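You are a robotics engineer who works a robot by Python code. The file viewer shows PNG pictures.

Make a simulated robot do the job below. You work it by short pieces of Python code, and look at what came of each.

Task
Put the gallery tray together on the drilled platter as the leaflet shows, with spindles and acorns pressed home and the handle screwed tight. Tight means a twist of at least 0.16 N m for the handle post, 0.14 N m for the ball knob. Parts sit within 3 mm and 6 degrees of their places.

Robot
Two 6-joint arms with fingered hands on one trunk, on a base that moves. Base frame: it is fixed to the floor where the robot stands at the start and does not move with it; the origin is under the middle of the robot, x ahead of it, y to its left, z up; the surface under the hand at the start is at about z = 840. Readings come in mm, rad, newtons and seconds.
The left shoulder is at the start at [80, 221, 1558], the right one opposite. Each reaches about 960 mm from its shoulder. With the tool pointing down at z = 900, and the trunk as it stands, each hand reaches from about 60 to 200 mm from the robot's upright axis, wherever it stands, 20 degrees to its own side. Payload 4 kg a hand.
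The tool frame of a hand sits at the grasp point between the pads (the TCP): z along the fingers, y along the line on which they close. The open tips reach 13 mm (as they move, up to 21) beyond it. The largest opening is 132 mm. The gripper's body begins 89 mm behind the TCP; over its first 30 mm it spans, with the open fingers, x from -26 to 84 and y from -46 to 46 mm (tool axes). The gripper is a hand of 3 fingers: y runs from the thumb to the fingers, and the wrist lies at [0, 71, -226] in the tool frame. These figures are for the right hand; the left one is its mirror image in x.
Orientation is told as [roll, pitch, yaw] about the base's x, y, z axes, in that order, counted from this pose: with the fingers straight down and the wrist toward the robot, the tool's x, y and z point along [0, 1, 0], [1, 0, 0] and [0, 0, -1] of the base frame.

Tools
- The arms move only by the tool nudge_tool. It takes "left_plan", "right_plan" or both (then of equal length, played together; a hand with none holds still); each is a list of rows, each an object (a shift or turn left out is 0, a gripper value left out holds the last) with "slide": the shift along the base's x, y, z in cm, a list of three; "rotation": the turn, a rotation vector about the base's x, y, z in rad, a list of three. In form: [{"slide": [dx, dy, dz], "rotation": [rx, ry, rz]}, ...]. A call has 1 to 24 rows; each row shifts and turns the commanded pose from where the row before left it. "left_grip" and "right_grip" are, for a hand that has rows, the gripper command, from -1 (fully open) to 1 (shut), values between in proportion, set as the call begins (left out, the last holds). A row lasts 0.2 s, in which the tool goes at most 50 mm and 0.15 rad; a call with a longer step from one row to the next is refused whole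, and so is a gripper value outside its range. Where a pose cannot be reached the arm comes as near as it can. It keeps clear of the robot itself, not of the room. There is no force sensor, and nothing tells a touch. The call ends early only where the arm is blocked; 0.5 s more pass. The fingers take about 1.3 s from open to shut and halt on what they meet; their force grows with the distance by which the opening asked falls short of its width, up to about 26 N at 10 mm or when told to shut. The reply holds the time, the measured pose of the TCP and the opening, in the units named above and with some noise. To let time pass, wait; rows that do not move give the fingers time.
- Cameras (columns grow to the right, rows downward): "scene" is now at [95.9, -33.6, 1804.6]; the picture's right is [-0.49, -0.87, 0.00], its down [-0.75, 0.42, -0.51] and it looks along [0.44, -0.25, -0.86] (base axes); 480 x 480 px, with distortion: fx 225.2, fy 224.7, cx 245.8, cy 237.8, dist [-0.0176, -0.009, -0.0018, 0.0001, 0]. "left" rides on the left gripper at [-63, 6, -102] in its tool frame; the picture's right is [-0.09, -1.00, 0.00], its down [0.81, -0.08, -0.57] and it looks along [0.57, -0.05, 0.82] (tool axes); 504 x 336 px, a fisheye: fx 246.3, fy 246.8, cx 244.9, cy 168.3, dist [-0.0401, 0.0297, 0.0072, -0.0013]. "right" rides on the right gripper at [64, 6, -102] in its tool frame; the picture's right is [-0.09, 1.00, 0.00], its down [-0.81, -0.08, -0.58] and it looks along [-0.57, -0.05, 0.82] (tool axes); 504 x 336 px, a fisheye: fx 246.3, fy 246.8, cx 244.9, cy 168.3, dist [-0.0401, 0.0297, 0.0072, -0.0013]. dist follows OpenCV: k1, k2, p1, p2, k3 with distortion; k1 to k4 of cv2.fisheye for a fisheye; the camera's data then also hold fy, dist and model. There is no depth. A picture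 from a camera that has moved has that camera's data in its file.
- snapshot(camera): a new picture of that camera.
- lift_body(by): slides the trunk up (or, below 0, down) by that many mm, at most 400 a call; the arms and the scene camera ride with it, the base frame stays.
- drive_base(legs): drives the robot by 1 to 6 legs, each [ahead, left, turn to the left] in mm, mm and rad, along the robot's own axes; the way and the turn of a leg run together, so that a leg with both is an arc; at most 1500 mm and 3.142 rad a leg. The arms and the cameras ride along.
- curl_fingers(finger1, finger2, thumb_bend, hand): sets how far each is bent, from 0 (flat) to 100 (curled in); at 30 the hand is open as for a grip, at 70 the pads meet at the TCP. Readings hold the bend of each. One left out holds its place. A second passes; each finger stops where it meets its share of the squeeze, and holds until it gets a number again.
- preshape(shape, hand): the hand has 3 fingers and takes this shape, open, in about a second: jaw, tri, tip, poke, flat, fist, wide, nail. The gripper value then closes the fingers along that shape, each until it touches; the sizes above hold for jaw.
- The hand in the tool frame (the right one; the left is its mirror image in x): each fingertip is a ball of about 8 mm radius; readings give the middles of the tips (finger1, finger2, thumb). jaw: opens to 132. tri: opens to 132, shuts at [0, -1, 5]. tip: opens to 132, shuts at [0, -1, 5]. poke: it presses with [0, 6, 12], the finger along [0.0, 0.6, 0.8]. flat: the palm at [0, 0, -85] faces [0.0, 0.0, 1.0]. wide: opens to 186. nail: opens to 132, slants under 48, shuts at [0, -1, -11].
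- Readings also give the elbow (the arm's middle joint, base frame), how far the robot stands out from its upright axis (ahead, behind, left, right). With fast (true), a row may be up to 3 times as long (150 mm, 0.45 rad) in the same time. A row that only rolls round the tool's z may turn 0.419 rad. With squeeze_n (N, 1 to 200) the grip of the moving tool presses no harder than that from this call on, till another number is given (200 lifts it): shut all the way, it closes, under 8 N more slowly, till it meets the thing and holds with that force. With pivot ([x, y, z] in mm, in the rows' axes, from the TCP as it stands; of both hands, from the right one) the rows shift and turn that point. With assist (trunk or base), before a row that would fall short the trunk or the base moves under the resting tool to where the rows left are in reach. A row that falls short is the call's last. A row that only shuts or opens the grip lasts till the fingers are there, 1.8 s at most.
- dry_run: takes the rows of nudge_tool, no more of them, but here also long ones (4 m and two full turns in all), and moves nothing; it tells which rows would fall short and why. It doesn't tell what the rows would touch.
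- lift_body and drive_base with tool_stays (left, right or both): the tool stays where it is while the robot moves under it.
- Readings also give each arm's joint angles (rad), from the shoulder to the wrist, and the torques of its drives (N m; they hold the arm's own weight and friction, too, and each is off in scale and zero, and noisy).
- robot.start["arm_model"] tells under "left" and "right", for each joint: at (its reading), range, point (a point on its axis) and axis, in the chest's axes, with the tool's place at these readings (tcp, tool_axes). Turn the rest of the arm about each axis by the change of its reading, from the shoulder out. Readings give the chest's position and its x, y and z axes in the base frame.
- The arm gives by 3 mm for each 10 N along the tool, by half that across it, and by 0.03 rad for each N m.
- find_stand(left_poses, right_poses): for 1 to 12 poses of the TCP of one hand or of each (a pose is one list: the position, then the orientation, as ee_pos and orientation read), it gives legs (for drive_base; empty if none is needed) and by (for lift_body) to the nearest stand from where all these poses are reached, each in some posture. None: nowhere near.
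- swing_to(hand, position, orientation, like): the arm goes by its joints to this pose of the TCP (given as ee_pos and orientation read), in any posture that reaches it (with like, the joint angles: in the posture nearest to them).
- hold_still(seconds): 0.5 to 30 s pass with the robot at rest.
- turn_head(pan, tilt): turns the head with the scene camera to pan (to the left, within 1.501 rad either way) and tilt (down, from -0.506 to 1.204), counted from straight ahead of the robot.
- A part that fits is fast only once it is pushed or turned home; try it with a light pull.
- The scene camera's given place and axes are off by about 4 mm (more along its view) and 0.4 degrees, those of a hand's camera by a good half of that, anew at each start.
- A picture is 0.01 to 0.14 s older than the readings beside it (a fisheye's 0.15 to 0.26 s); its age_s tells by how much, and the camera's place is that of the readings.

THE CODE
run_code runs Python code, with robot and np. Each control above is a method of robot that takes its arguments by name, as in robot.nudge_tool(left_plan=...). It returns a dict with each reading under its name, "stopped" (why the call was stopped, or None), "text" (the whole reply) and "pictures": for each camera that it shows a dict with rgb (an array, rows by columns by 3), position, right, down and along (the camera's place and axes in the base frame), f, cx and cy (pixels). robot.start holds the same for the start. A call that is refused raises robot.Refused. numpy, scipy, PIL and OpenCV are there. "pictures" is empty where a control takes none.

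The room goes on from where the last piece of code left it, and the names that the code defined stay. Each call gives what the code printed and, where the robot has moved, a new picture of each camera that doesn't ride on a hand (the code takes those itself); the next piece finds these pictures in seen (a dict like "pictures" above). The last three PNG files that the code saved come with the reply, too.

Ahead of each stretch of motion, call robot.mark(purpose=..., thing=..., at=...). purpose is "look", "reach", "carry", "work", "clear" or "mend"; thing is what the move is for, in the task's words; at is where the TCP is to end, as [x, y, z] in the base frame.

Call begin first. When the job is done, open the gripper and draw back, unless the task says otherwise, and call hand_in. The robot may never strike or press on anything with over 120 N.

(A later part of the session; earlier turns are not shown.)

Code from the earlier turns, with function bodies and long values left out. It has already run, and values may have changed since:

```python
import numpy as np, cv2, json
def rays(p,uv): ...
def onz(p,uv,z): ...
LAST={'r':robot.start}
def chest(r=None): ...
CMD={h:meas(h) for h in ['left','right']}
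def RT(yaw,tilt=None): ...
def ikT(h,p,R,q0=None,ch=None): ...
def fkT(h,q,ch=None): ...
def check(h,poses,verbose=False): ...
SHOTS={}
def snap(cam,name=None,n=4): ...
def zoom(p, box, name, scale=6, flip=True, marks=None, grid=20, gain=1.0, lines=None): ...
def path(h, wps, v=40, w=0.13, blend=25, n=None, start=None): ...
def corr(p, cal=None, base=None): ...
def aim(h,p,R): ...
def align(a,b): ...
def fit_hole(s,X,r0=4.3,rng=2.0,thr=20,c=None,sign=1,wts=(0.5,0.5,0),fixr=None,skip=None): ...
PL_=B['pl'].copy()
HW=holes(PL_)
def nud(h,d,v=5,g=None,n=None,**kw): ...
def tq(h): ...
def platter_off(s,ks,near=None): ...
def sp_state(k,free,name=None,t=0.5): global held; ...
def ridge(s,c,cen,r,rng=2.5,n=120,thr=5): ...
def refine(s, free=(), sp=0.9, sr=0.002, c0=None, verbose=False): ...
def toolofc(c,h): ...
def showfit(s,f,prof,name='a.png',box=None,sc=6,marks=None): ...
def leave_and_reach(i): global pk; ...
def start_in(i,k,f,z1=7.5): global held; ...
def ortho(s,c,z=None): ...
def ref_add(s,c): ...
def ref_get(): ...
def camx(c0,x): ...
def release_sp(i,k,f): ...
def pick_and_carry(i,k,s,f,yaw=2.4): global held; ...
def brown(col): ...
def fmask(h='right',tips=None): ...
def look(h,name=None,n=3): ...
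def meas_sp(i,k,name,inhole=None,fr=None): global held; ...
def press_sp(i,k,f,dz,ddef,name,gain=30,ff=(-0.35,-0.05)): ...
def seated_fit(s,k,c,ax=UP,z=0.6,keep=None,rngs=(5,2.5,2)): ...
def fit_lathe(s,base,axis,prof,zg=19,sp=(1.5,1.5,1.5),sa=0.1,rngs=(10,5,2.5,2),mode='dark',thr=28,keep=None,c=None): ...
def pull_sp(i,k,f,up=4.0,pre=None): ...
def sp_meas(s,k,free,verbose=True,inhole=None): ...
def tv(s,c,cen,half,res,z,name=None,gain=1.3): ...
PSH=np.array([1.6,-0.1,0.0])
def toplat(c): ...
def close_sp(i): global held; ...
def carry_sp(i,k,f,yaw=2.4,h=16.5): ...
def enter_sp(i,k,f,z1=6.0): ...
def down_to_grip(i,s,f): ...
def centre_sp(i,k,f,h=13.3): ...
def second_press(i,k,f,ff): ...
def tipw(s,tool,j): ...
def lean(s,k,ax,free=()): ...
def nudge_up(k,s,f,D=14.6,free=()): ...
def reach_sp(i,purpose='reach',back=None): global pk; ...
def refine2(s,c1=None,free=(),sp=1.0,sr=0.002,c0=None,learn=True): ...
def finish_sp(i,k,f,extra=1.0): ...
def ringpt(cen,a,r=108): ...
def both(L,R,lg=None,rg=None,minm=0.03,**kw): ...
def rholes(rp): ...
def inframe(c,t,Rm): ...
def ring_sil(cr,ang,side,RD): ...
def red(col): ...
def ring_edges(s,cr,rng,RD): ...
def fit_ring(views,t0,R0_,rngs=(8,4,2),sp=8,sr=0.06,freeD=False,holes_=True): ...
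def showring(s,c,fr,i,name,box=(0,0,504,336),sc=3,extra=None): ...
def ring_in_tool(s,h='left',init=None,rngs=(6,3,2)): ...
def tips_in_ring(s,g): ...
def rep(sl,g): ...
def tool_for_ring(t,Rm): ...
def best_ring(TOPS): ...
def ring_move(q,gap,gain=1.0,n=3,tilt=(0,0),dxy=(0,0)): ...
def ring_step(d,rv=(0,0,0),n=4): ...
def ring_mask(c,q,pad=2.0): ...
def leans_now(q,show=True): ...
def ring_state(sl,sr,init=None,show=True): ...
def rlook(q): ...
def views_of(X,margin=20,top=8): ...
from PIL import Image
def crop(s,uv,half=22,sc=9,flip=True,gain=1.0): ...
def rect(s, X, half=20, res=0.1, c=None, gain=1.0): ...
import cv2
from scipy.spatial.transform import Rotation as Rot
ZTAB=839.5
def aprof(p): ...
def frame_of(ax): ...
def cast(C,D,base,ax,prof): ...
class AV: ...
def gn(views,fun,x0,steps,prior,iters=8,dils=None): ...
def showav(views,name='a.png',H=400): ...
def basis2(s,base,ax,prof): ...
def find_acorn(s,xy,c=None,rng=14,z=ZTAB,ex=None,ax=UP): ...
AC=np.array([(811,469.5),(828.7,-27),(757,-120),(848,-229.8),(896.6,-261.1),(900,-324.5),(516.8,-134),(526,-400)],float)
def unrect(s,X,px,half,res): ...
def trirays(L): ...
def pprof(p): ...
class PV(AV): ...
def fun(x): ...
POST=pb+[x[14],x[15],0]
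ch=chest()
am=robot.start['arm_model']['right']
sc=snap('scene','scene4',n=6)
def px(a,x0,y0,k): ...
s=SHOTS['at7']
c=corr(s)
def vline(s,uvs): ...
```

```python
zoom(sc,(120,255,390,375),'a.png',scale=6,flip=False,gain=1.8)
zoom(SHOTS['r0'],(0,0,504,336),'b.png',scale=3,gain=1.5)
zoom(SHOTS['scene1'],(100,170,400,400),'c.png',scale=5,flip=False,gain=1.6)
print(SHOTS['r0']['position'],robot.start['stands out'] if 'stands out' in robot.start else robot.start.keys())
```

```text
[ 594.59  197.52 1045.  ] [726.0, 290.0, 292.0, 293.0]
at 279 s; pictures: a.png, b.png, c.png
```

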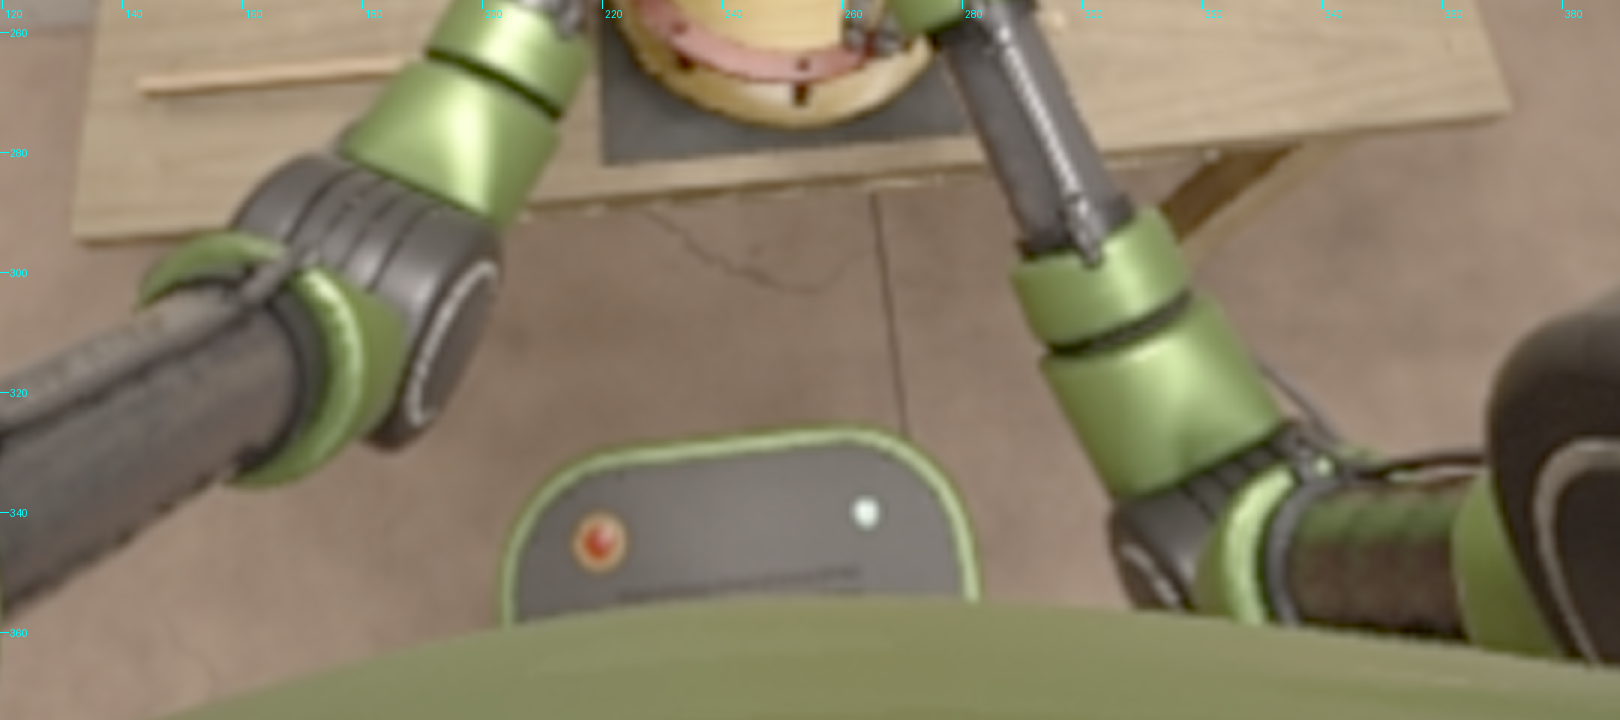

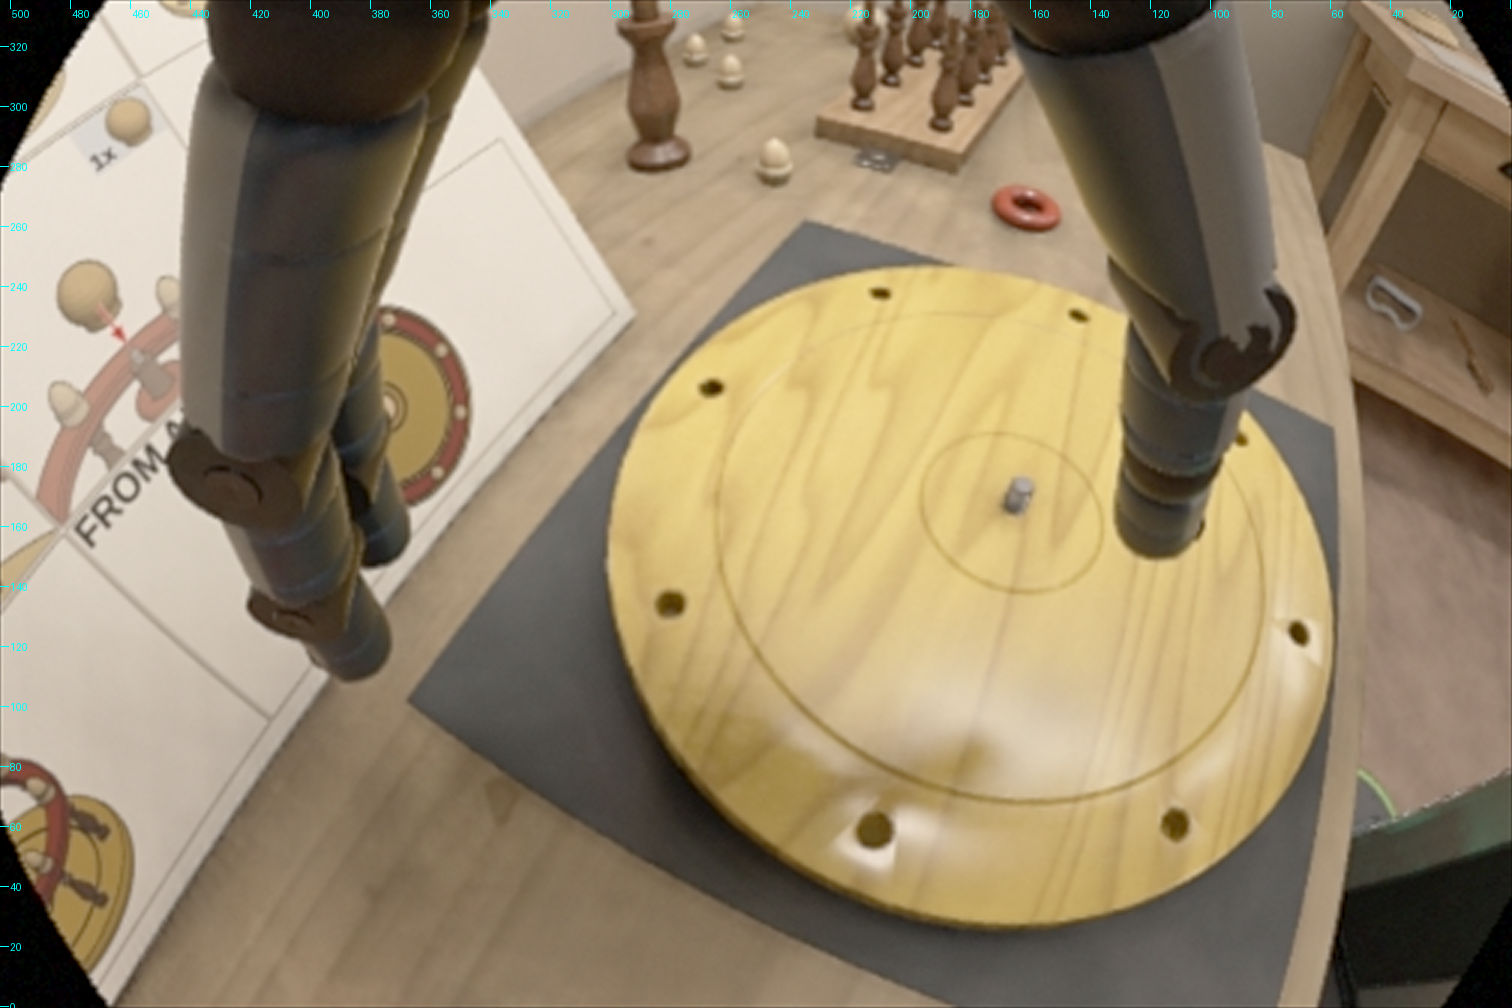

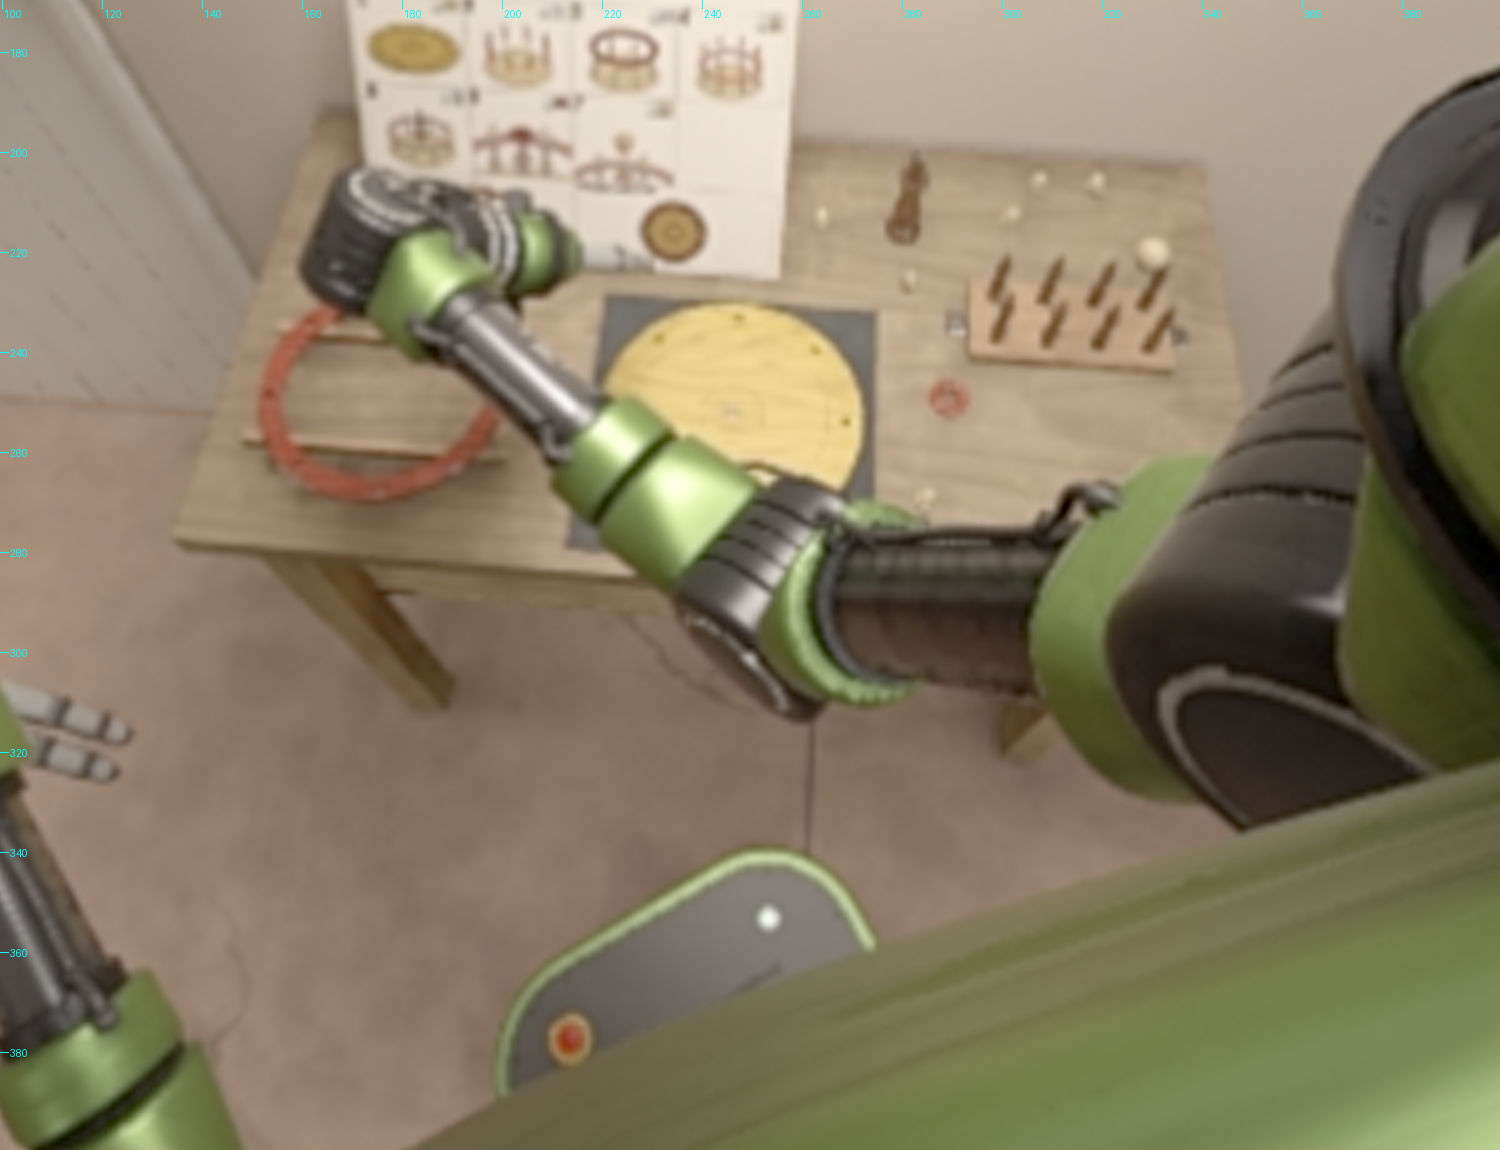

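```python
AC[7]=(528,-397)
CEN=np.array([PL_[0]-PSH[0],PL_[1]-PSH[1]])
def mkch(x,y,z,hd=0.0):
    return (np.array([x,y,z],float),Rot.from_rotvec([0,0,hd]).as_matrix())
def ikm(h,p,R,ch,q0=None):
    if q0 is None: q0=np.array([-0.2,0.2,0,1.3,-0.5,-1.2,-2.0]) if h=='right' else np.array([-0.2,0.2,0,1.3,-0.5,-1.2,-2.0])*[-1,1,1,1,-1,1,-1]
    qq,e,m=ikT(h,np.array(p,float),R,q0=q0,ch=ch)
    return (m if e<0.5 else -1),qq
print(np.round(LAST['r']['left_joint angles'],2),ikm('left',[811,469.5,855],RT(-np.pi),chest(),np.array(LAST['r']['left_joint angles'])))
need=[('A1',[828.7,-27,855],RT(2.5)),('A2',[757,-120,855],RT(1.95)),('A3',[848,-230,855],RT(2.2)),('A4',[896.6,-261,855],RT(1.75,[0,-0.06,0])),('A5',[900,-324.5,855],RT(1.75,[0,-0.06,0])),
 ('A6',[517,-134,855],RT(2.3)),('A7',[528,-397,855],RT(2.3)),('ball',[806,-370,865],RT(2.3)),('post',[830,-115,930],RT(2.3))]
need+=[('h%d'%k,[HW[k][0]-3,HW[k][1],975],RT(2.3)) for k in (0,2,3,4,5,6)]
for X in (185,215):
  for Y in (123,60):
    for Z in (1380,1440,1500):
        ch=mkch(X,Y,Z)
        ms=[ikm('right',p,R,ch)[0] for n,p,R in need]
        print(X,Y,Z,' '.join('%s %.2f'%(n[0],m) for n,m in zip(need,ms)),'A0 %.2f'%ikm('left',[811,469.5,855],RT(-np.pi),ch,np.array(LAST['r']['left_joint angles']))[0])
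```

```text
[-0.49  0.34  0.    1.26 -0.57 -1.65 -1.5 ] (np.float64(-0.6666131970965754), array([ 0.2 ,  0.94,  0.  ,  0.02,  0.38, -0.31, -3.67]))
185 123 1380 A1 0.70 A2 0.41 A3 0.71 A4 0.71 A5 0.64 A6 0.28 A7 -0.14 ball 0.33 post 0.50 h0 0.10 h2 -0.12 h3 -0.21 h4 -0.18 h5 0.00 h6 0.11 A0 -0.42
185 123 1440 A1 0.83 A2 0.55 A3 0.81 A4 0.42 A5 0.27 A6 0.44 A7 -0.14 ball 0.39 post 0.64 h0 0.23 h2 0.00 h3 -0.09 h4 -0.04 h5 0.17 h6 0.27 A0 -0.45
185 123 1500 A1 0.92 A2 0.69 A3 0.73 A4 0.07 A5 0.16 A6 0.63 A7 -0.14 ball 0.48 post 0.78 h0 0.36 h2 0.12 h3 0.04 h4 0.10 h5 0.32 h6 0.43 A0 -0.51
185 60 1380 A1 0.66 A2 0.34 A3 0.70 A4 0.63 A5 0.72 A6 0.30 A7 0.01 ball 0.43 post 0.46 h0 0.06 h2 -0.14 h3 -0.25 h4 -0.26 h5 -0.11 h6 0.02 A0 -0.55
185 60 1440 A1 0.81 A2 0.47 A3 0.85 A4 0.52 A5 0.33 A6 0.47 A7 0.03 ball 0.50 post 0.59 h0 0.18 h2 -0.03 h3 -0.13 h4 -0.13 h5 0.03 h6 0.17 A0 -0.60
185 60 1500 A1 0.81 A2 0.62 A3 0.77 A4 0.07 A5 0.07 A6 0.65 A7 0.05 ball 0.59 post 0.73 h0 0.31 h2 0.09 h3 -0.01 h4 0.00 h5 0.17 h6 0.31 A0 -0.68
215 123 1380 A1 0.66 A2 0.39 A3 0.68 A4 0.64 A5 0.74 A6 0.22 A7 -0.21 ball 0.29 post 0.46 h0 0.06 h2 -0.16 h3 -0.26 h4 -0.23 h5 -0.03 h6 0.10 A0 -0.43
215 123 1440 A1 0.81 A2 0.52 A3 0.77 A4 0.76 A5 0.60 A6 0.40 A7 -0.22 ball 0.34 post 0.60 h0 0.19 h2 -0.04 h3 -0.14 h4 -0.09 h5 0.12 h6 0.24 A0 -0.46
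215 123 1500 A1 0.94 A2 0.66 A3 0.90 A4 0.00 A5 0.21 A6 0.58 A7 -0.24 ball 0.42 post 0.75 h0 0.32 h2 0.08 h3 -0.01 h4 0.05 h5 0.27 h6 0.38 A0 -0.51
215 60 1380 A1 0.62 A2 0.31 A3 0.66 A4 0.56 A5 0.65 A6 0.25 A7 -0.06 ball 0.39 post 0.41 h0 0.02 h2 -0.18 h3 -0.30 h4 -0.31 h5 -0.16 h6 -0.01 A0 -0.56
215 60 1440 A1 0.76 A2 0.44 A3 0.81 A4 0.72 A5 0.73 A6 0.42 A7 -0.05 ball 0.46 post 0.55 h0 0.14 h2 -0.07 h3 -0.18 h4 -0.18 h5 -0.01 h6 0.14 A0 -0.61
215 60 1500 A1 0.92 A2 0.58 A3 0.96 A4 0.35 A5 0.20 A6 0.61 A7 -0.04 ball 0.54 post 0.69 h0 0.27 h2 0.05 h3 -0.06 h4 -0.05 h5 0.13 h6 0.28 A0 -0.69
at 279 s; pictures: none, as the robot has not moved
```

```python
def handpts(h,w=32):
    S=[]
    def seg(a,b,r0,r1,n=5):
        for t in np.linspace(0,1,n): S.append(list(np.array(a)*(1-t)+np.array(b)*t)+[r0*(1-t)+r1*t])
    yk=min(46+w*0.27,74)
    for x_,sg in ((12,1),(-12,1),(0,-1)):
        tip=(x_,sg*(w/2+8),4.5); kn=(x_,sg*yk,-35); ba=(x_,sg*33,-88)
        seg(tip,kn,8,11,6); seg(kn,ba,11,12,6)
    for x_ in np.linspace(-22,22,4):
        for y_ in np.linspace(-40,40,7):
            for z_ in (-95,-108,-120,-132): S.append([x_,y_,z_,6.5])
    for x_ in np.linspace(34,78,5):
        for y_ in np.linspace(-20,32,5):
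            for z_ in (-95,-108,-122): S.append([x_,y_,z_,6.5])
    seg((0,10,-150),(0,45,-195),40,45,4); S.append([0,71,-226,58])
    S=np.array(S,float)
    if h=='left': S[:,0]*=-1
    return S
def dbox(P,lo,hi):
    d=np.maximum(np.array(lo)-P,P-np.array(hi)); return np.linalg.norm(np.maximum(d,0),axis=1)+np.minimum(d.max(1),0)
def dcyl(P,xy,r,z0,z1):
    d=np.stack([np.hypot(P[:,0]-xy[0],P[:,1]-xy[1])-r,np.maximum(z0-P[:,2],P[:,2]-z1)],1); return np.linalg.norm(np.maximum(d,0),axis=1)+np.minimum(d.max(1),0)
STATE={'post':True,'acorns':set(range(8)),'placed':set(),'collar':True,'ball':True,'postin':False}
BALL=np.array([805.6,-369.7,860.]); COL=np.array([612.,-158.])
def obst(P,skip=()):
    o={}
    o['wall']=947-P[:,0]
    u=np.array([148,0,260.5]); L=np.linalg.norm(u); u/=L; n=np.array([-u[2],0,u[0]])
    Q=P-np.array([756,0,ZTAB]); o['leaflet']=dbox(np.stack([Q@u,Q[:,1],Q@n],1),(0,15,-3),(L,433,0.5))
    o['rack']=dbox(P,(672,-380,830),(762,-180,856))
    o['platter']=dcyl(P,CEN,131,830,860)
    rr=np.hypot(P[:,0]-CEN[0],P[:,1]-CEN[1]); d=np.stack([np.abs(rr-108)-11.1,np.maximum(860-P[:,2],P[:,2]-926)],1); o['ring']=np.linalg.norm(np.maximum(d,0),axis=1)+np.minimum(d.max(1),0)
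    for k in range(8):
        o['t%d'%k]=dcyl(P,HW[k][:2]-PSH[:2],9.4 if k in STATE['placed'] else 3.4,920,952 if k in STATE['placed'] else 934)
    if STATE['post']: o['post']=np.minimum(dcyl(P,POST,18.7,830,928),dcyl(P,POST,7.3,900,968))
    if STATE['postin']: o['postin']=np.minimum(dcyl(P,CEN,18.7,830,960),dcyl(P,CEN,7.3 if STATE['ball'] else 18.5,900,989 if STATE['ball'] else 1020))
    for i in STATE['acorns']: o['A%d'%i]=dcyl(P,AC[i],9.4,830,865)
    if STATE['ball']: o['ball']=np.linalg.norm(P-BALL,axis=1)-18.5
    if STATE['collar']: o['collar']=dcyl(P,COL,19.5,830,852)
    o['rods']=np.minimum(dbox(P,(632,255,830),(648,505,856)),dbox(P,(515,255,830),(531,505,856)))
    return {k:v for k,v in o.items() if k not in skip}
def clear(h,poses,w=32,skip=(),held=None,top=3):
    S=handpts(h,w)
    if held is not None: S=np.vstack([S,held])
    best={}
    for i,(p,R) in enumerate(poses):
        for k,v in obst(p+S[:,:3]@R.T,skip).items():
            m=(v-S[:,3]).min()
            if k not in best or m<best[k][0]: best[k]=(m,i)
    return [(k,round(float(v[0]),1),v[1]) for k,v in sorted(best.items(),key=lambda t:t[1][0])[:top]]
def gpose(xy,z,yaw,tilt=None,off=(0,2.5,0)):
    R=RT(yaw,tilt); return (np.array([xy[0],xy[1],z],float)-R@np.array(off,float),R)
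for i,yaws,tl in [(1,np.arange(2.2,3.2,0.15),None),(2,np.arange(1.4,2.7,0.2),None),(3,np.arange(1.6,3.0,0.3),None),(4,np.arange(1.5,2.3,0.15),[0,-0.08,0]),(5,np.arange(1.5,2.3,0.15),[0,-0.08,0]),(6,np.arange(1.6,3.0,0.3),None)]:
    for y in yaws: print(i,round(y,2),clear('right',[gpose(AC[i],855,y,tl)],skip=('A%d'%i,),top=2))
for y in np.arange(2.6,3.8,0.15): print(0,round(y,2),clear('left',[gpose(AC[0],855,y)],skip=('A0',),top=1),clear('left',[gpose(AC[0],855,y,[-0.08,0,0])],skip=('A0',),top=1))
```

```text
1 2.2 [('leaflet', -5.5, 0), ('post', 23.0, 0)]
1 2.35 [('leaflet', -6.3, 0), ('post', 25.0, 0)]
1 2.5 [('leaflet', -6.4, 0), ('post', 17.5, 0)]
1 2.65 [('leaflet', -4.2, 0), ('post', 6.4, 0)]
1 2.8 [('post', -4.5, 0), ('leaflet', 2.2, 0)]
1 2.95 [('post', -4.6, 0), ('leaflet', 7.4, 0)]
1 3.1 [('post', -3.0, 0), ('leaflet', 8.4, 0)]
2 1.4 [('rack', 14.3, 0), ('post', 31.4, 0)]
2 1.6 [('rack', 13.9, 0), ('post', 33.0, 0)]
2 1.8 [('rack', 15.2, 0), ('post', 32.2, 0)]
2 2.0 [('rack', 19.8, 0), ('post', 29.1, 0)]
2 2.2 [('post', 24.3, 0), ('rack', 26.1, 0)]
2 2.4 [('post', 18.3, 0), ('rack', 33.3, 0)]
2 2.6 [('post', 12.4, 0), ('rack', 40.4, 0)]
3 1.6 [('A4', 29.5, 0), ('post', 33.6, 0)]
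3 1.9 [('A4', 17.9, 0), ('post', 33.2, 0)]
3 2.2 [('A4', 6.4, 0), ('post', 36.0, 0)]
3 2.5 [('A4', 0.2, 0), ('rack', 39.0, 0)]
3 2.8 [('A4', 2.4, 0), ('wall', 34.2, 0)]
4 1.5 [('A5', 4.3, 0), ('wall', 5.6, 0)]
4 1.65 [('A5', 3.4, 0), ('A3', 14.5, 0)]
4 1.8 [('A5', 5.0, 0), ('A3', 9.2, 0)]
4 1.95 [('A3', 4.0, 0), ('A5', 8.7, 0)]
4 2.1 [('A3', 0.3, 0), ('wall', 11.2, 0)]
4 2.25 [('A3', -1.3, 0), ('wall', 6.4, 0)]
5 1.5 [('wall', 2.2, 0), ('A4', 7.0, 0)]
5 1.65 [('A4', 8.7, 0), ('wall', 12.5, 0)]
5 1.8 [('A4', 6.1, 0), ('wall', 17.1, 0)]
5 1.95 [('A4', 5.6, 0), ('wall', 12.0, 0)]
5 2.1 [('A4', 7.2, 0), ('wall', 7.8, 0)]
5 2.25 [('wall', 3.0, 0), ('A4', 10.8, 0)]
6 1.6 [('ring', 13.2, 0), ('platter', 17.7, 0)]
6 1.9 [('ring', 19.3, 0), ('platter', 20.7, 0)]
6 2.2 [('platter', 27.6, 0), ('ring', 30.6, 0)]
6 2.5 [('collar', 35.8, 0), ('platter', 37.1, 0)]
6 2.8 [('collar', 30.8, 0), ('platter', 46.2, 0)]
0 2.6 [('leaflet', -6.8, 0)] [('leaflet', -1.0, 0)]
0 2.75 [('leaflet', -6.6, 0)] [('leaflet', 3.8, 0)]
0 2.9 [('leaflet', -0.6, 0)] [('leaflet', 9.3, 0)]
0 3.05 [('leaflet', 5.5, 0)] [('leaflet', 14.4, 0)]
0 3.2 [('leaflet', 8.5, 0)] [('leaflet', 14.2, 0)]
0 3.35 [('leaflet', 6.7, 0)] [('leaflet', 8.4, 0)]
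0 3.5 [('leaflet', 0.8, 0)] [('leaflet', 3.1, 0)]
0 3.65 [('leaflet', -5.9, 0)] [('leaflet', -3.4, 0)]
at 279 s; pictures: none, as the robot has not moved
```

```python
res=[]
for y in np.arange(1.7,3.6,0.1):
    for tx in np.arange(-0.15,0.16,0.05):
        for ty in np.arange(-0.15,0.16,0.05):
            if np.hypot(tx,ty)>0.16: continue
            cl=clear('right',[gpose(AC[1],855,y,[tx,ty,0])],w=30,skip=('A1',),top=2)
            res.append((cl[0][1],round(y,2),round(tx,2),round(ty,2),cl))
res.sort(key=lambda t:-t[0])
for r in res[:8]: print(r)
print([r for r in res if np.hypot(r[2],r[3])<0.11][:4])
zoom(sc,(200,175,310,275),'a.png',scale=10,flip=False,gain=1.5)
zoom(SHOTS['lc0'],(0,0,504,336),'b.png',scale=3,gain=1.4)
zoom(SHOTS['l3'],(0,0,504,336),'c.png',scale=3,gain=1.4)
```

```text
(4.1, np.float64(2.8), np.float64(0.05), np.float64(-0.15), [('leaflet', 4.1, 0), ('post', 6.5, 0)])
(3.4, np.float64(2.9), np.float64(-0.05), np.float64(-0.15), [('post', 3.4, 0), ('leaflet', 5.6, 0)])
(3.4, np.float64(3.0), np.float64(-0.1), np.float64(-0.1), [('leaflet', 3.4, 0), ('post', 3.6, 0)])
(2.4, np.float64(2.8), np.float64(0.0), np.float64(-0.15), [('leaflet', 2.4, 0), ('post', 7.8, 0)])
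(2.4, np.float64(2.8), np.float64(0.0), np.float64(-0.1), [('leaflet', 2.4, 0), ('post', 3.4, 0)])
(2.4, np.float64(2.9), np.float64(-0.1), np.float64(-0.1), [('leaflet', 2.4, 0), ('post', 4.7, 0)])
(2.1, np.float64(2.2), np.float64(0.15), np.float64(0.05), [('leaflet', 2.1, 0), ('post', 10.3, 0)])
(1.9, np.float64(2.8), np.float64(0.05), np.float64(-0.1), [('post', 1.9, 0), ('leaflet', 4.1, 0)])
[(2.4, np.float64(2.8), np.float64(0.0), np.float64(-0.1), [('leaflet', 2.4, 0), ('post', 3.4, 0)]), (1.8, np.float64(3.2), np.float64(-0.05), np.float64(-0.05), [('post', 1.8, 0), ('leaflet', 6.2, 0)]), (1.6, np.float64(3.3), np.float64(-0.05), np.float64(-0.05), [('post', 1.6, 0), ('leaflet', 3.4, 0)]), (1.4, np.float64(3.1), np.float64(-0.05), np.float64(0.0), [('post', 1.4, 0), ('leaflet', 2.0, 0)])]
at 279 s; pictures: a.png, b.png, c.png
```

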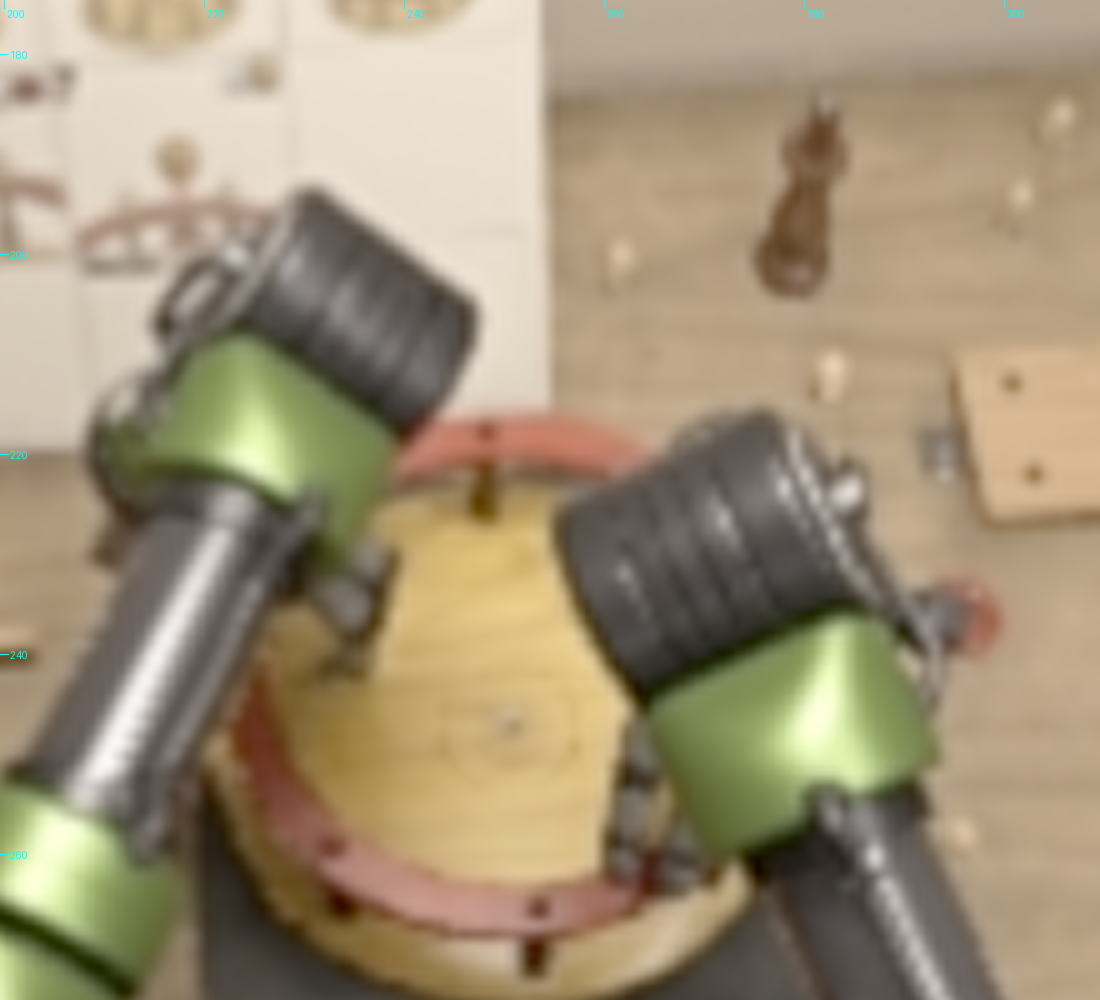

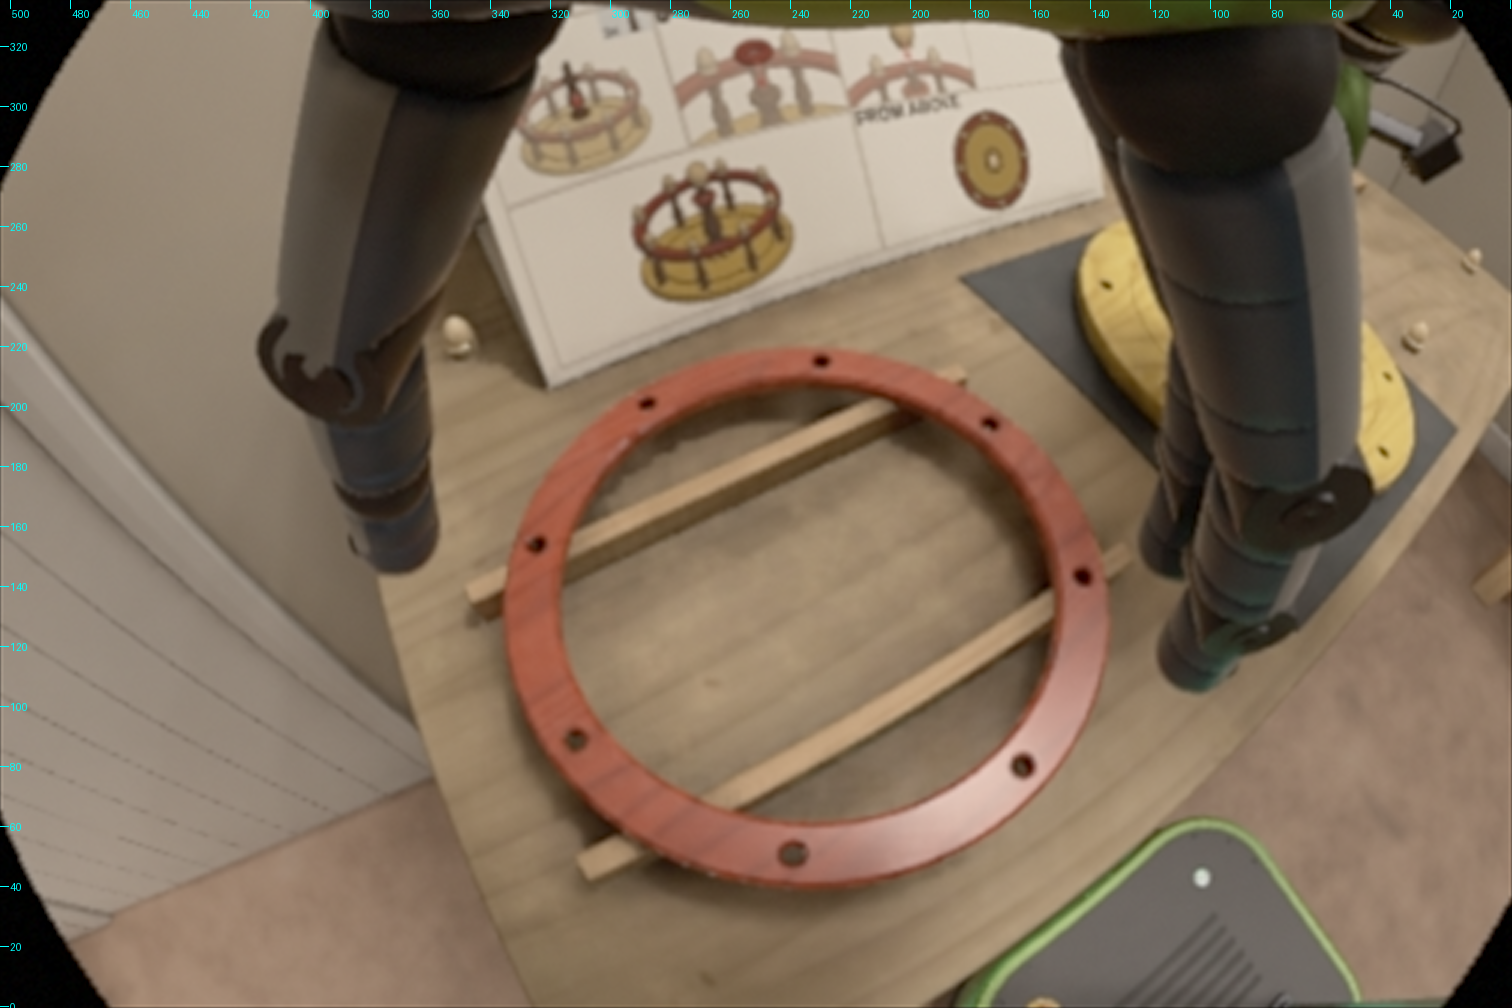

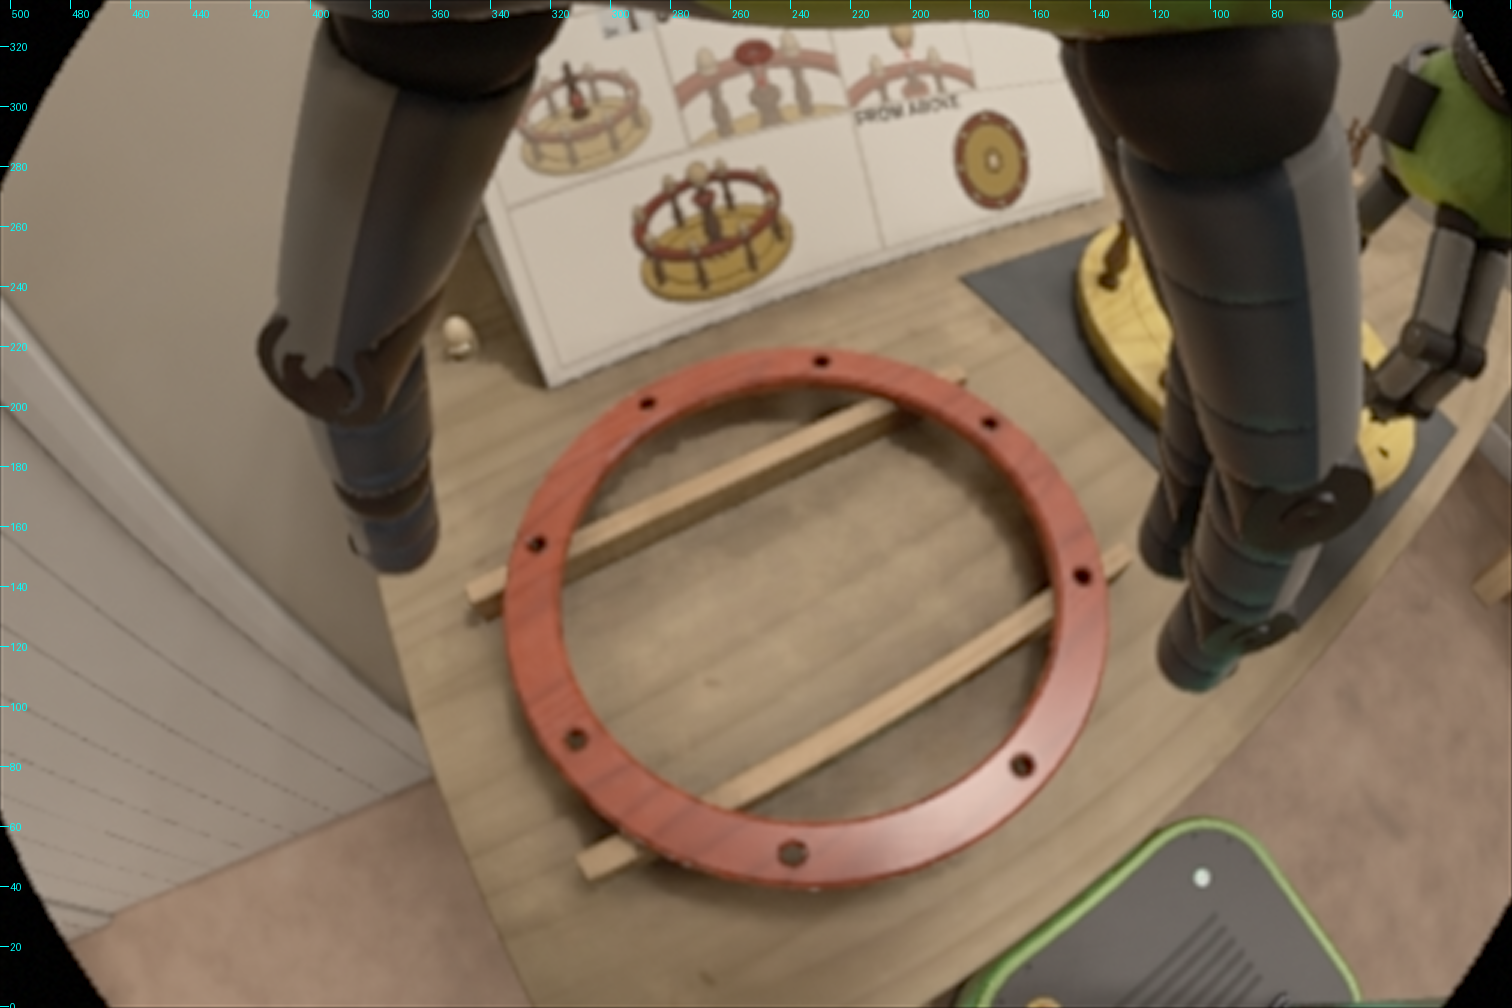

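```python
def toolview(s,p,R,X,half=70,res=0.2,boxes=(),gain=1.8):
    c=corr(s); Xw=p+R@np.array(X,float); im,(rt,up,d)=rect(s,Xw,half=half,res=res,gain=gain); im=np.ascontiguousarray(im)
    def pp(Q):
        D=p+R@np.array(Q,float)-c['position']; D=D*((Xw-c['position'])@d)/(D@d)+c['position']-Xw
        return (int((D@rt+half)/res),int((half-D@up)/res))
    for lo,hi,col in boxes:
        import itertools
        V=list(itertools.product(*zip(lo,hi)))
        for a in V:
            for b in V:
                if sum(np.array(a)!=np.array(b))==1: cv2.line(im,pp(a),pp(b),col,1)
    print('view dir in tool',np.round(R.T@d,2),'right',np.round(R.T@rt,2),'up',np.round(R.T@up,2))
    return im
bx=[((-28,-46,-138),(28,46,-89),(0,255,0)),((56,-12,-119),(84,24,-89),(255,255,0))]
a=toolview(SHOTS['lc0'],SHOTS['c0']['tp'],SHOTS['c0']['tR'],(45,6,-105),boxes=bx)
b=toolview(SHOTS['l3'],SHOTS['after2']['tp'],SHOTS['after2']['tR'],(30,6,-95),half=70,boxes=bx)
Image.fromarray(np.hstack([a,b])).save('a.png')
```

```text
view dir in tool [ 0.54 -0.82  0.17] right [0.83 0.55 0.04] up [ 0.13 -0.12 -0.98]
view dir in tool [ 0.71 -0.7   0.1 ] right [0.7  0.71 0.07] up [ 0.12 -0.02 -0.99]
at 279 s; pictures: a.png
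```

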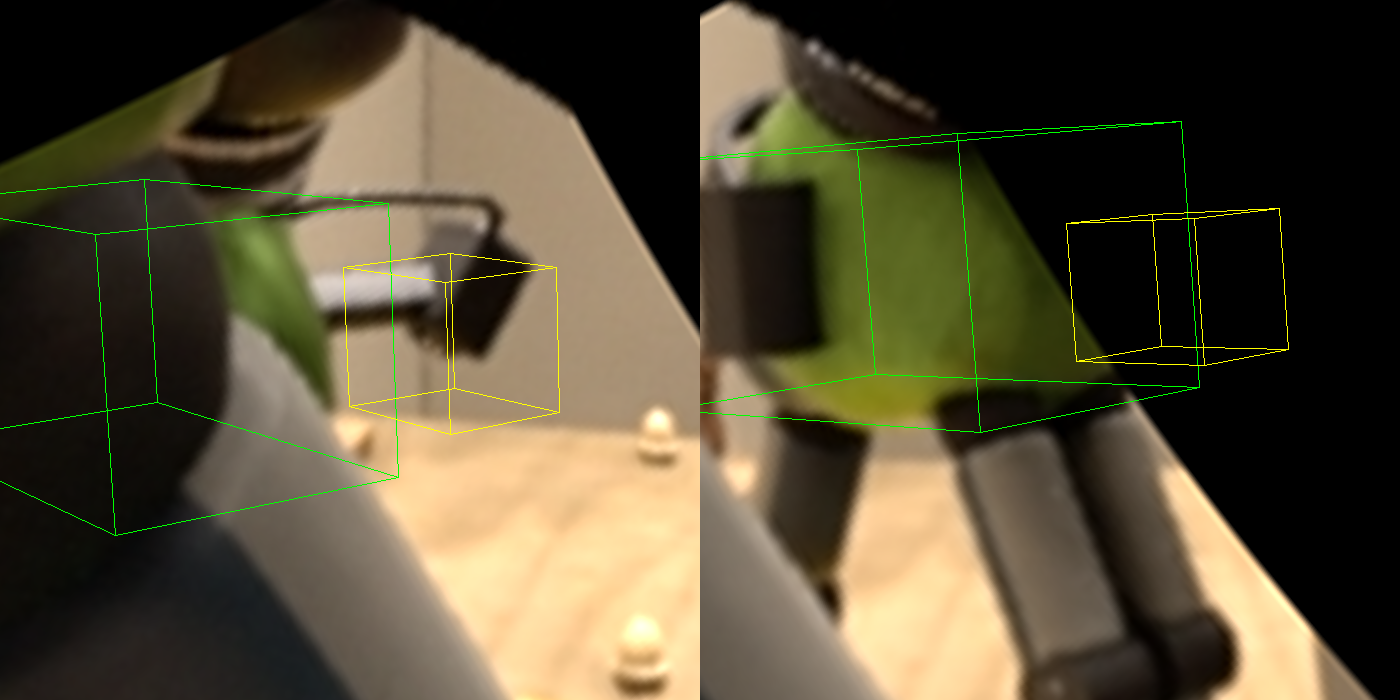

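```python
def handpts(h,w=32):
    S=[]
    def seg(a,b,r0,r1,n=5):
        for t in np.linspace(0,1,n): S.append(list(np.array(a)*(1-t)+np.array(b)*t)+[r0*(1-t)+r1*t])
    yk=min(46+w*0.27,74)
    for x_,sg in ((12,1),(-12,1),(0,-1)):
        tip=(x_,sg*(w/2+8),4.5); kn=(x_,sg*yk,-35); ba=(x_,sg*33,-88)
        seg(tip,kn,8,11,6); seg(kn,ba,11,12,6)
    for x_ in np.linspace(-19,19,4):
        for y_ in np.linspace(-38,38,7):
            for z_ in (-95,-108,-120,-132): S.append([x_,y_,z_,8])
    for y_ in (-1,13):
        for x_,z_ in ((35,-112),(48,-112),(60,-110),(70,-105),(77,-117),(66,-124)): S.append([x_,y_,z_,7.5])
    seg((0,10,-150),(0,45,-195),33,38,4); S.append([0,71,-226,50])
    S=np.array(S,float)
    if h=='left': S[:,0]*=-1
    return S
for y in (2.7,2.8,2.9,3.0,3.1):
    print(y,[clear('right',[gpose(AC[1],855,y,t)],w=30,skip=('A1',),top=2) for t in ([0,0,0],[0.04,-0.05,0])])
qL0=np.array(LAST['r']['left_joint angles'])
for X,Y,Z in [(200,110,1450),(200,110,1500),(200,123,1470),(215,110,1470)]:
    ch=mkch(X,Y,Z); print(X,Y,Z)
    for nm,p,R in [('A0',[811,469.5,855],RT(3.12,[-0.06,0,0])),('A0up',[780,475,980],RT(3.1)),('h2',[582,159,941],RT(2.3)),('h2',[582,159,941],RT(1.9)),('h1',[658,127,941],RT(2.4))]:
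        m,qq=ikm('left',p,R,ch,np.array([0.1,0.4,0,0.9,0.5,-0.6,2.6])); print('   ',nm,round(m,2),np.round(qq,2))
    out=[]
    for nm,p,R in [('A1',[828.7,-27,855],RT(2.85)),('A3',[848,-230,855],RT(1.75)),('A4',[896.6,-261,855],RT(1.8,[0,-0.08,0])),('A5',[900,-324.5,855],RT(1.8,[0,-0.08,0])),('h0',[690,51,975],RT(2.6)),('h1',[658,127,975],RT(2.8)),('h6',[582,-57,975],RT(2.3)),('h7',[658,-25,975],RT(2.3))]:
        out.append('%s %.2f'%(nm,ikm('right',p,R,ch)[0]))
    print('   ',out)
ch=chest(); 
for nm,p,R in [('A6',[517,-134,855],RT(2.4)),('A7',[528,-397,855],RT(1.8)),('A2',[757,-120,855],RT(2.15)),('h4',[474,51,975],RT(2.6)),('h3',[505,127,975],RT(2.7)),('h5',[505,-25,975],RT(2.3))]:
    m,qq=ikm('right',p,R,ch); print(nm,round(m,2),np.round(qq,2))
```

```text
2.7 [[('leaflet', -1.9, 0), ('post', 20.9, 0)], [('leaflet', -0.5, 0), ('post', 23.5, 0)]]
2.8 [[('leaflet', 2.4, 0), ('post', 13.4, 0)], [('leaflet', 3.8, 0), ('post', 16.3, 0)]]
2.9 [[('post', 6.3, 0), ('leaflet', 7.1, 0)], [('leaflet', 8.6, 0), ('post', 8.7, 0)]]
3.0 [[('post', 0.5, 0), ('leaflet', 12.2, 0)], [('post', 1.2, 0), ('leaflet', 13.7, 0)]]
3.1 [[('post', -2.1, 0), ('leaflet', 14.6, 0)], [('post', -5.4, 0), ('leaflet', 18.6, 0)]]
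200 110 1450
    A0 0.27 [ 0.32  0.3   0.    1.31  0.32 -0.98  2.73]
    A0up 0.2 [ 0.33  0.25  0.    1.74  0.24 -1.34  2.8 ]
    h2 0.26 [-0.43 -0.23  0.    2.17  0.27 -1.3   2.75]
    h2 0.44 [-0.35 -0.18  0.    2.13  0.53 -1.48  2.33]
    h1 0.15 [-0.44 -0.01  0.    1.96  0.2  -1.28  2.85]
    ['A1 0.47', 'A3 0.68', 'A4 0.65', 'A5 0.47', 'h0 0.38', 'h1 0.39', 'h6 0.27', 'h7 0.27']
200 110 1500
    A0 0.34 [ 0.32  0.32  0.    1.13  0.36 -0.83  2.67]
    A0up 0.24 [ 0.33  0.22  0.    1.64  0.25 -1.21  2.76]
    h2 0.3 [-0.43 -0.25  0.    2.04  0.29 -1.15  2.7 ]
    h2 0.56 [-0.35 -0.21  0.    2.    0.54 -1.35  2.26]
    h1 0.18 [-0.44 -0.04  0.    1.84  0.21 -1.14  2.82]
    ['A1 0.54', 'A3 0.63', 'A4 -0.12', 'A5 0.19', 'h0 0.50', 'h1 0.51', 'h6 0.39', 'h7 0.39']
200 123 1470
    A0 0.26 [ 0.29  0.29  0.    1.26  0.31 -0.92  2.74]
    A0up 0.19 [ 0.3   0.23  0.    1.72  0.23 -1.29  2.81]
    h2 0.23 [-0.47 -0.22  0.    2.11  0.25 -1.23  2.77]
    h2 0.5 [-0.39 -0.18  0.    2.07  0.51 -1.41  2.34]
    h1 0.13 [-0.47 -0.01  0.    1.9   0.18 -1.22  2.87]
    ['A1 0.46', 'A3 0.75', 'A4 0.48', 'A5 0.20', 'h0 0.44', 'h1 0.45', 'h6 0.34', 'h7 0.33']
215 110 1470
    A0 0.3 [ 0.33  0.26  0.    1.31  0.33 -0.94  2.7 ]
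    A0up 0.22 [ 0.34  0.2   0.    1.75  0.25 -1.31  2.78]
    h2 0.25 [-0.45 -0.28  0.    2.15  0.26 -1.23  2.75]
    h2 0.45 [-0.37 -0.23  0.    2.11  0.52 -1.41  2.32]
    h1 0.14 [-0.46 -0.06  0.    1.95  0.19 -1.22  2.86]
    ['A1 0.49', 'A3 0.70', 'A4 0.67', 'A5 0.49', 'h0 0.41', 'h1 0.42', 'h6 0.31', 'h7 0.30']
A6 0.78 [-0.03 -0.21  0.    1.76 -0.54 -1.08 -2.22]
A7 0.77 [ 0.6   0.1   0.    1.43 -0.53 -1.05 -2.23]
A2 0.7 [-0.05  0.57  0.    0.73 -0.71 -1.04 -1.8 ]
h4 0.42 [-0.63 -0.17  0.    2.07 -0.64 -1.59 -2.08]
h3 0.42 [-0.73  0.01  0.    1.89 -0.64 -1.59 -2.07]
h5 0.38 [-0.39 -0.14  0.    2.05 -0.66 -1.63 -2.03]
at 279 s; pictures: none, as the robot has not moved
```

```python
def resamp(poses,n,v=45,w=0.14):
    from scipy.spatial.transform import Slerp
    P=np.array([p for p,R in poses]); Rs=Rot.from_matrix([R for p,R in poses])
    d=np.maximum(np.linalg.norm(np.diff(P,axis=0),axis=1)/v,(Rs[1:]*Rs[:-1].inv()).magnitude()/w); s=np.r_[0,np.cumsum(d+1e-9)]
    n=n or int(np.ceil(s[-1])); t=np.linspace(0,s[-1],n+1)[1:]; t[-1]=s[-1]
    sl=Slerp(s,Rs); return [(np.array([np.interp(x,s,P[:,i]) for i in range(3)]),sl(x).as_matrix()) for x in t],s[-1]
pL,RL=CMD['left']
up=path('left',[(pL+[1,3,80],RL)],v=20)
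ch=chest()
qa=ikT('left',up[-1][0],RL,q0=qL0)[0]
pw,Rw=np.array([660,500,1015.]),RT(3.03)
m,qb=ikm('left',pw,Rw,ch,np.array([0.3,0.3,0,1.5,0.25,-1.2,2.7])); print(np.round(qa,2),np.round(qb,2),m)
jp=[]
for t in np.linspace(0,1,81):
    s1=np.clip(t*1.6,0,1); s1=s1*(2-s1)
    qq=qa+(qb-qa)*np.array([s1,s1,0,s1,t,t,t]); jp.append(fkT('left',qq))
e0=up[-1][0]-jp[0][0]; print('fk offset',e0)
jl,tot=resamp(jp,None); print(len(jl),tot)
for p,R in jl[::4]: print(np.round(p),np.round(R[:,2],2))
print(clear('left',up+jl,w=48,top=4))
pre=aim('right',*gpose(AC[6],884,2.45,off=(0.4,2.2,0)))
pr,Rr=CMD['right']
rp=path('right',[(pr+[-2,-8,22],Rr),(np.r_[pre[0][:2]+[4,6],968],pre[1]),pre],v=22)
print(len(up),len(rp),clear('right',rp[:3],w=110,top=2),clear('right',rp[3:7],w=70,top=2),clear('right',rp[7:],w=32,top=3),check('right',rp)[0])
```

```text
[-0.49  0.35  0.    1.46 -0.59 -1.83 -1.62] [ 0.35  0.25  0.    1.7   0.31 -1.33  2.69] 0.31240751961254354
fk offset [ 0. -0. -0.]
38 37.08738664303573
[642. 171. 978.] [ 0.02 -0.15 -0.99]
[703. 258. 991.] [ 0.33 -0.21 -0.92]
[ 742.  357. 1013.] [ 0.6  -0.1  -0.79]
[ 756.  458. 1039.] [ 0.76  0.14 -0.64]
[ 743.  549. 1061.] [ 0.75  0.42 -0.51]
[ 714.  613. 1072.] [ 0.6   0.65 -0.46]
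[ 685.  636. 1066.] [ 0.38  0.76 -0.53]
[ 664.  618. 1045.] [ 0.16  0.69 -0.7 ]
[ 653.  576. 1023.] [ 0.02  0.46 -0.89]
[ 657.  516. 1014.] [-0.01  0.1  -0.99]
[('ring', 10.9, 0), ('t1', 25.5, 2), ('platter', 25.9, 0), ('t2', 27.4, 2)]
6 12 [('ring', 16.4, 0), ('t5', 19.9, 0)] [('t5', 24.9, 0), ('ring', 32.6, 0)] [('A6', 13.2, 4), ('ring', 42.1, 3), ('platter', 43.2, 4)] 0.505
at 279 s; pictures: none, as the robot has not moved
```

```python
def lpath(amp):
    out=[]; p0=up[-1][0]; y0=-1.955; R0t=RL@RT(y0).T; t0=Rot.from_matrix(R0t).as_rotvec()
    for t in np.linspace(0,1,81):
        yaw=y0+(3.03-y0)*t; s=np.clip(t*1.7,0,1); s=s*(2-s)
        p=p0+(pw-p0)*s+np.array([15,0,0])*np.sin(np.pi*s)
        b=amp*np.exp(-((yaw-0.1)/1.25)**2); b-=amp*np.exp(-((y0-0.1)/1.25)**2)*(1-t)
        az=0.15
        tl=t0*(1-min(1,t*4))+b*np.array([np.sin(az),-np.cos(az),0])
        out.append((p,Rot.from_rotvec(tl).as_matrix()@RT(yaw)))
    return out
for amp in (0.3,0.45,0.55):
    jl,tot=resamp(lpath(amp),None,w=0.145); qq=qa; ms=[]
    for p,R in jl:
        qq,e,m=ikT('left',p,R,q0=qq); ms.append(m)
    print(amp,len(jl),round(min(ms),2),int(np.argmin(ms)),np.round(qq,2),clear('left',jl,w=40,top=2))
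```

```text
0.3 35 -0.31 15 [ 0.35  0.25  0.    1.7   0.31 -1.33  2.69] [('ring', 44.3, 0), ('t2', 44.8, 0)]
0.45 36 -0.22 17 [ 0.35  0.25  0.    1.7   0.31 -1.32  2.69] [('ring', 44.2, 0), ('t2', 44.6, 0)]
0.55 36 -0.17 19 [ 0.35  0.25  0.    1.7   0.31 -1.32  2.69] [('ring', 44.2, 0), ('t2', 44.6, 0)]
at 279 s; pictures: none, as the robot has not moved
```

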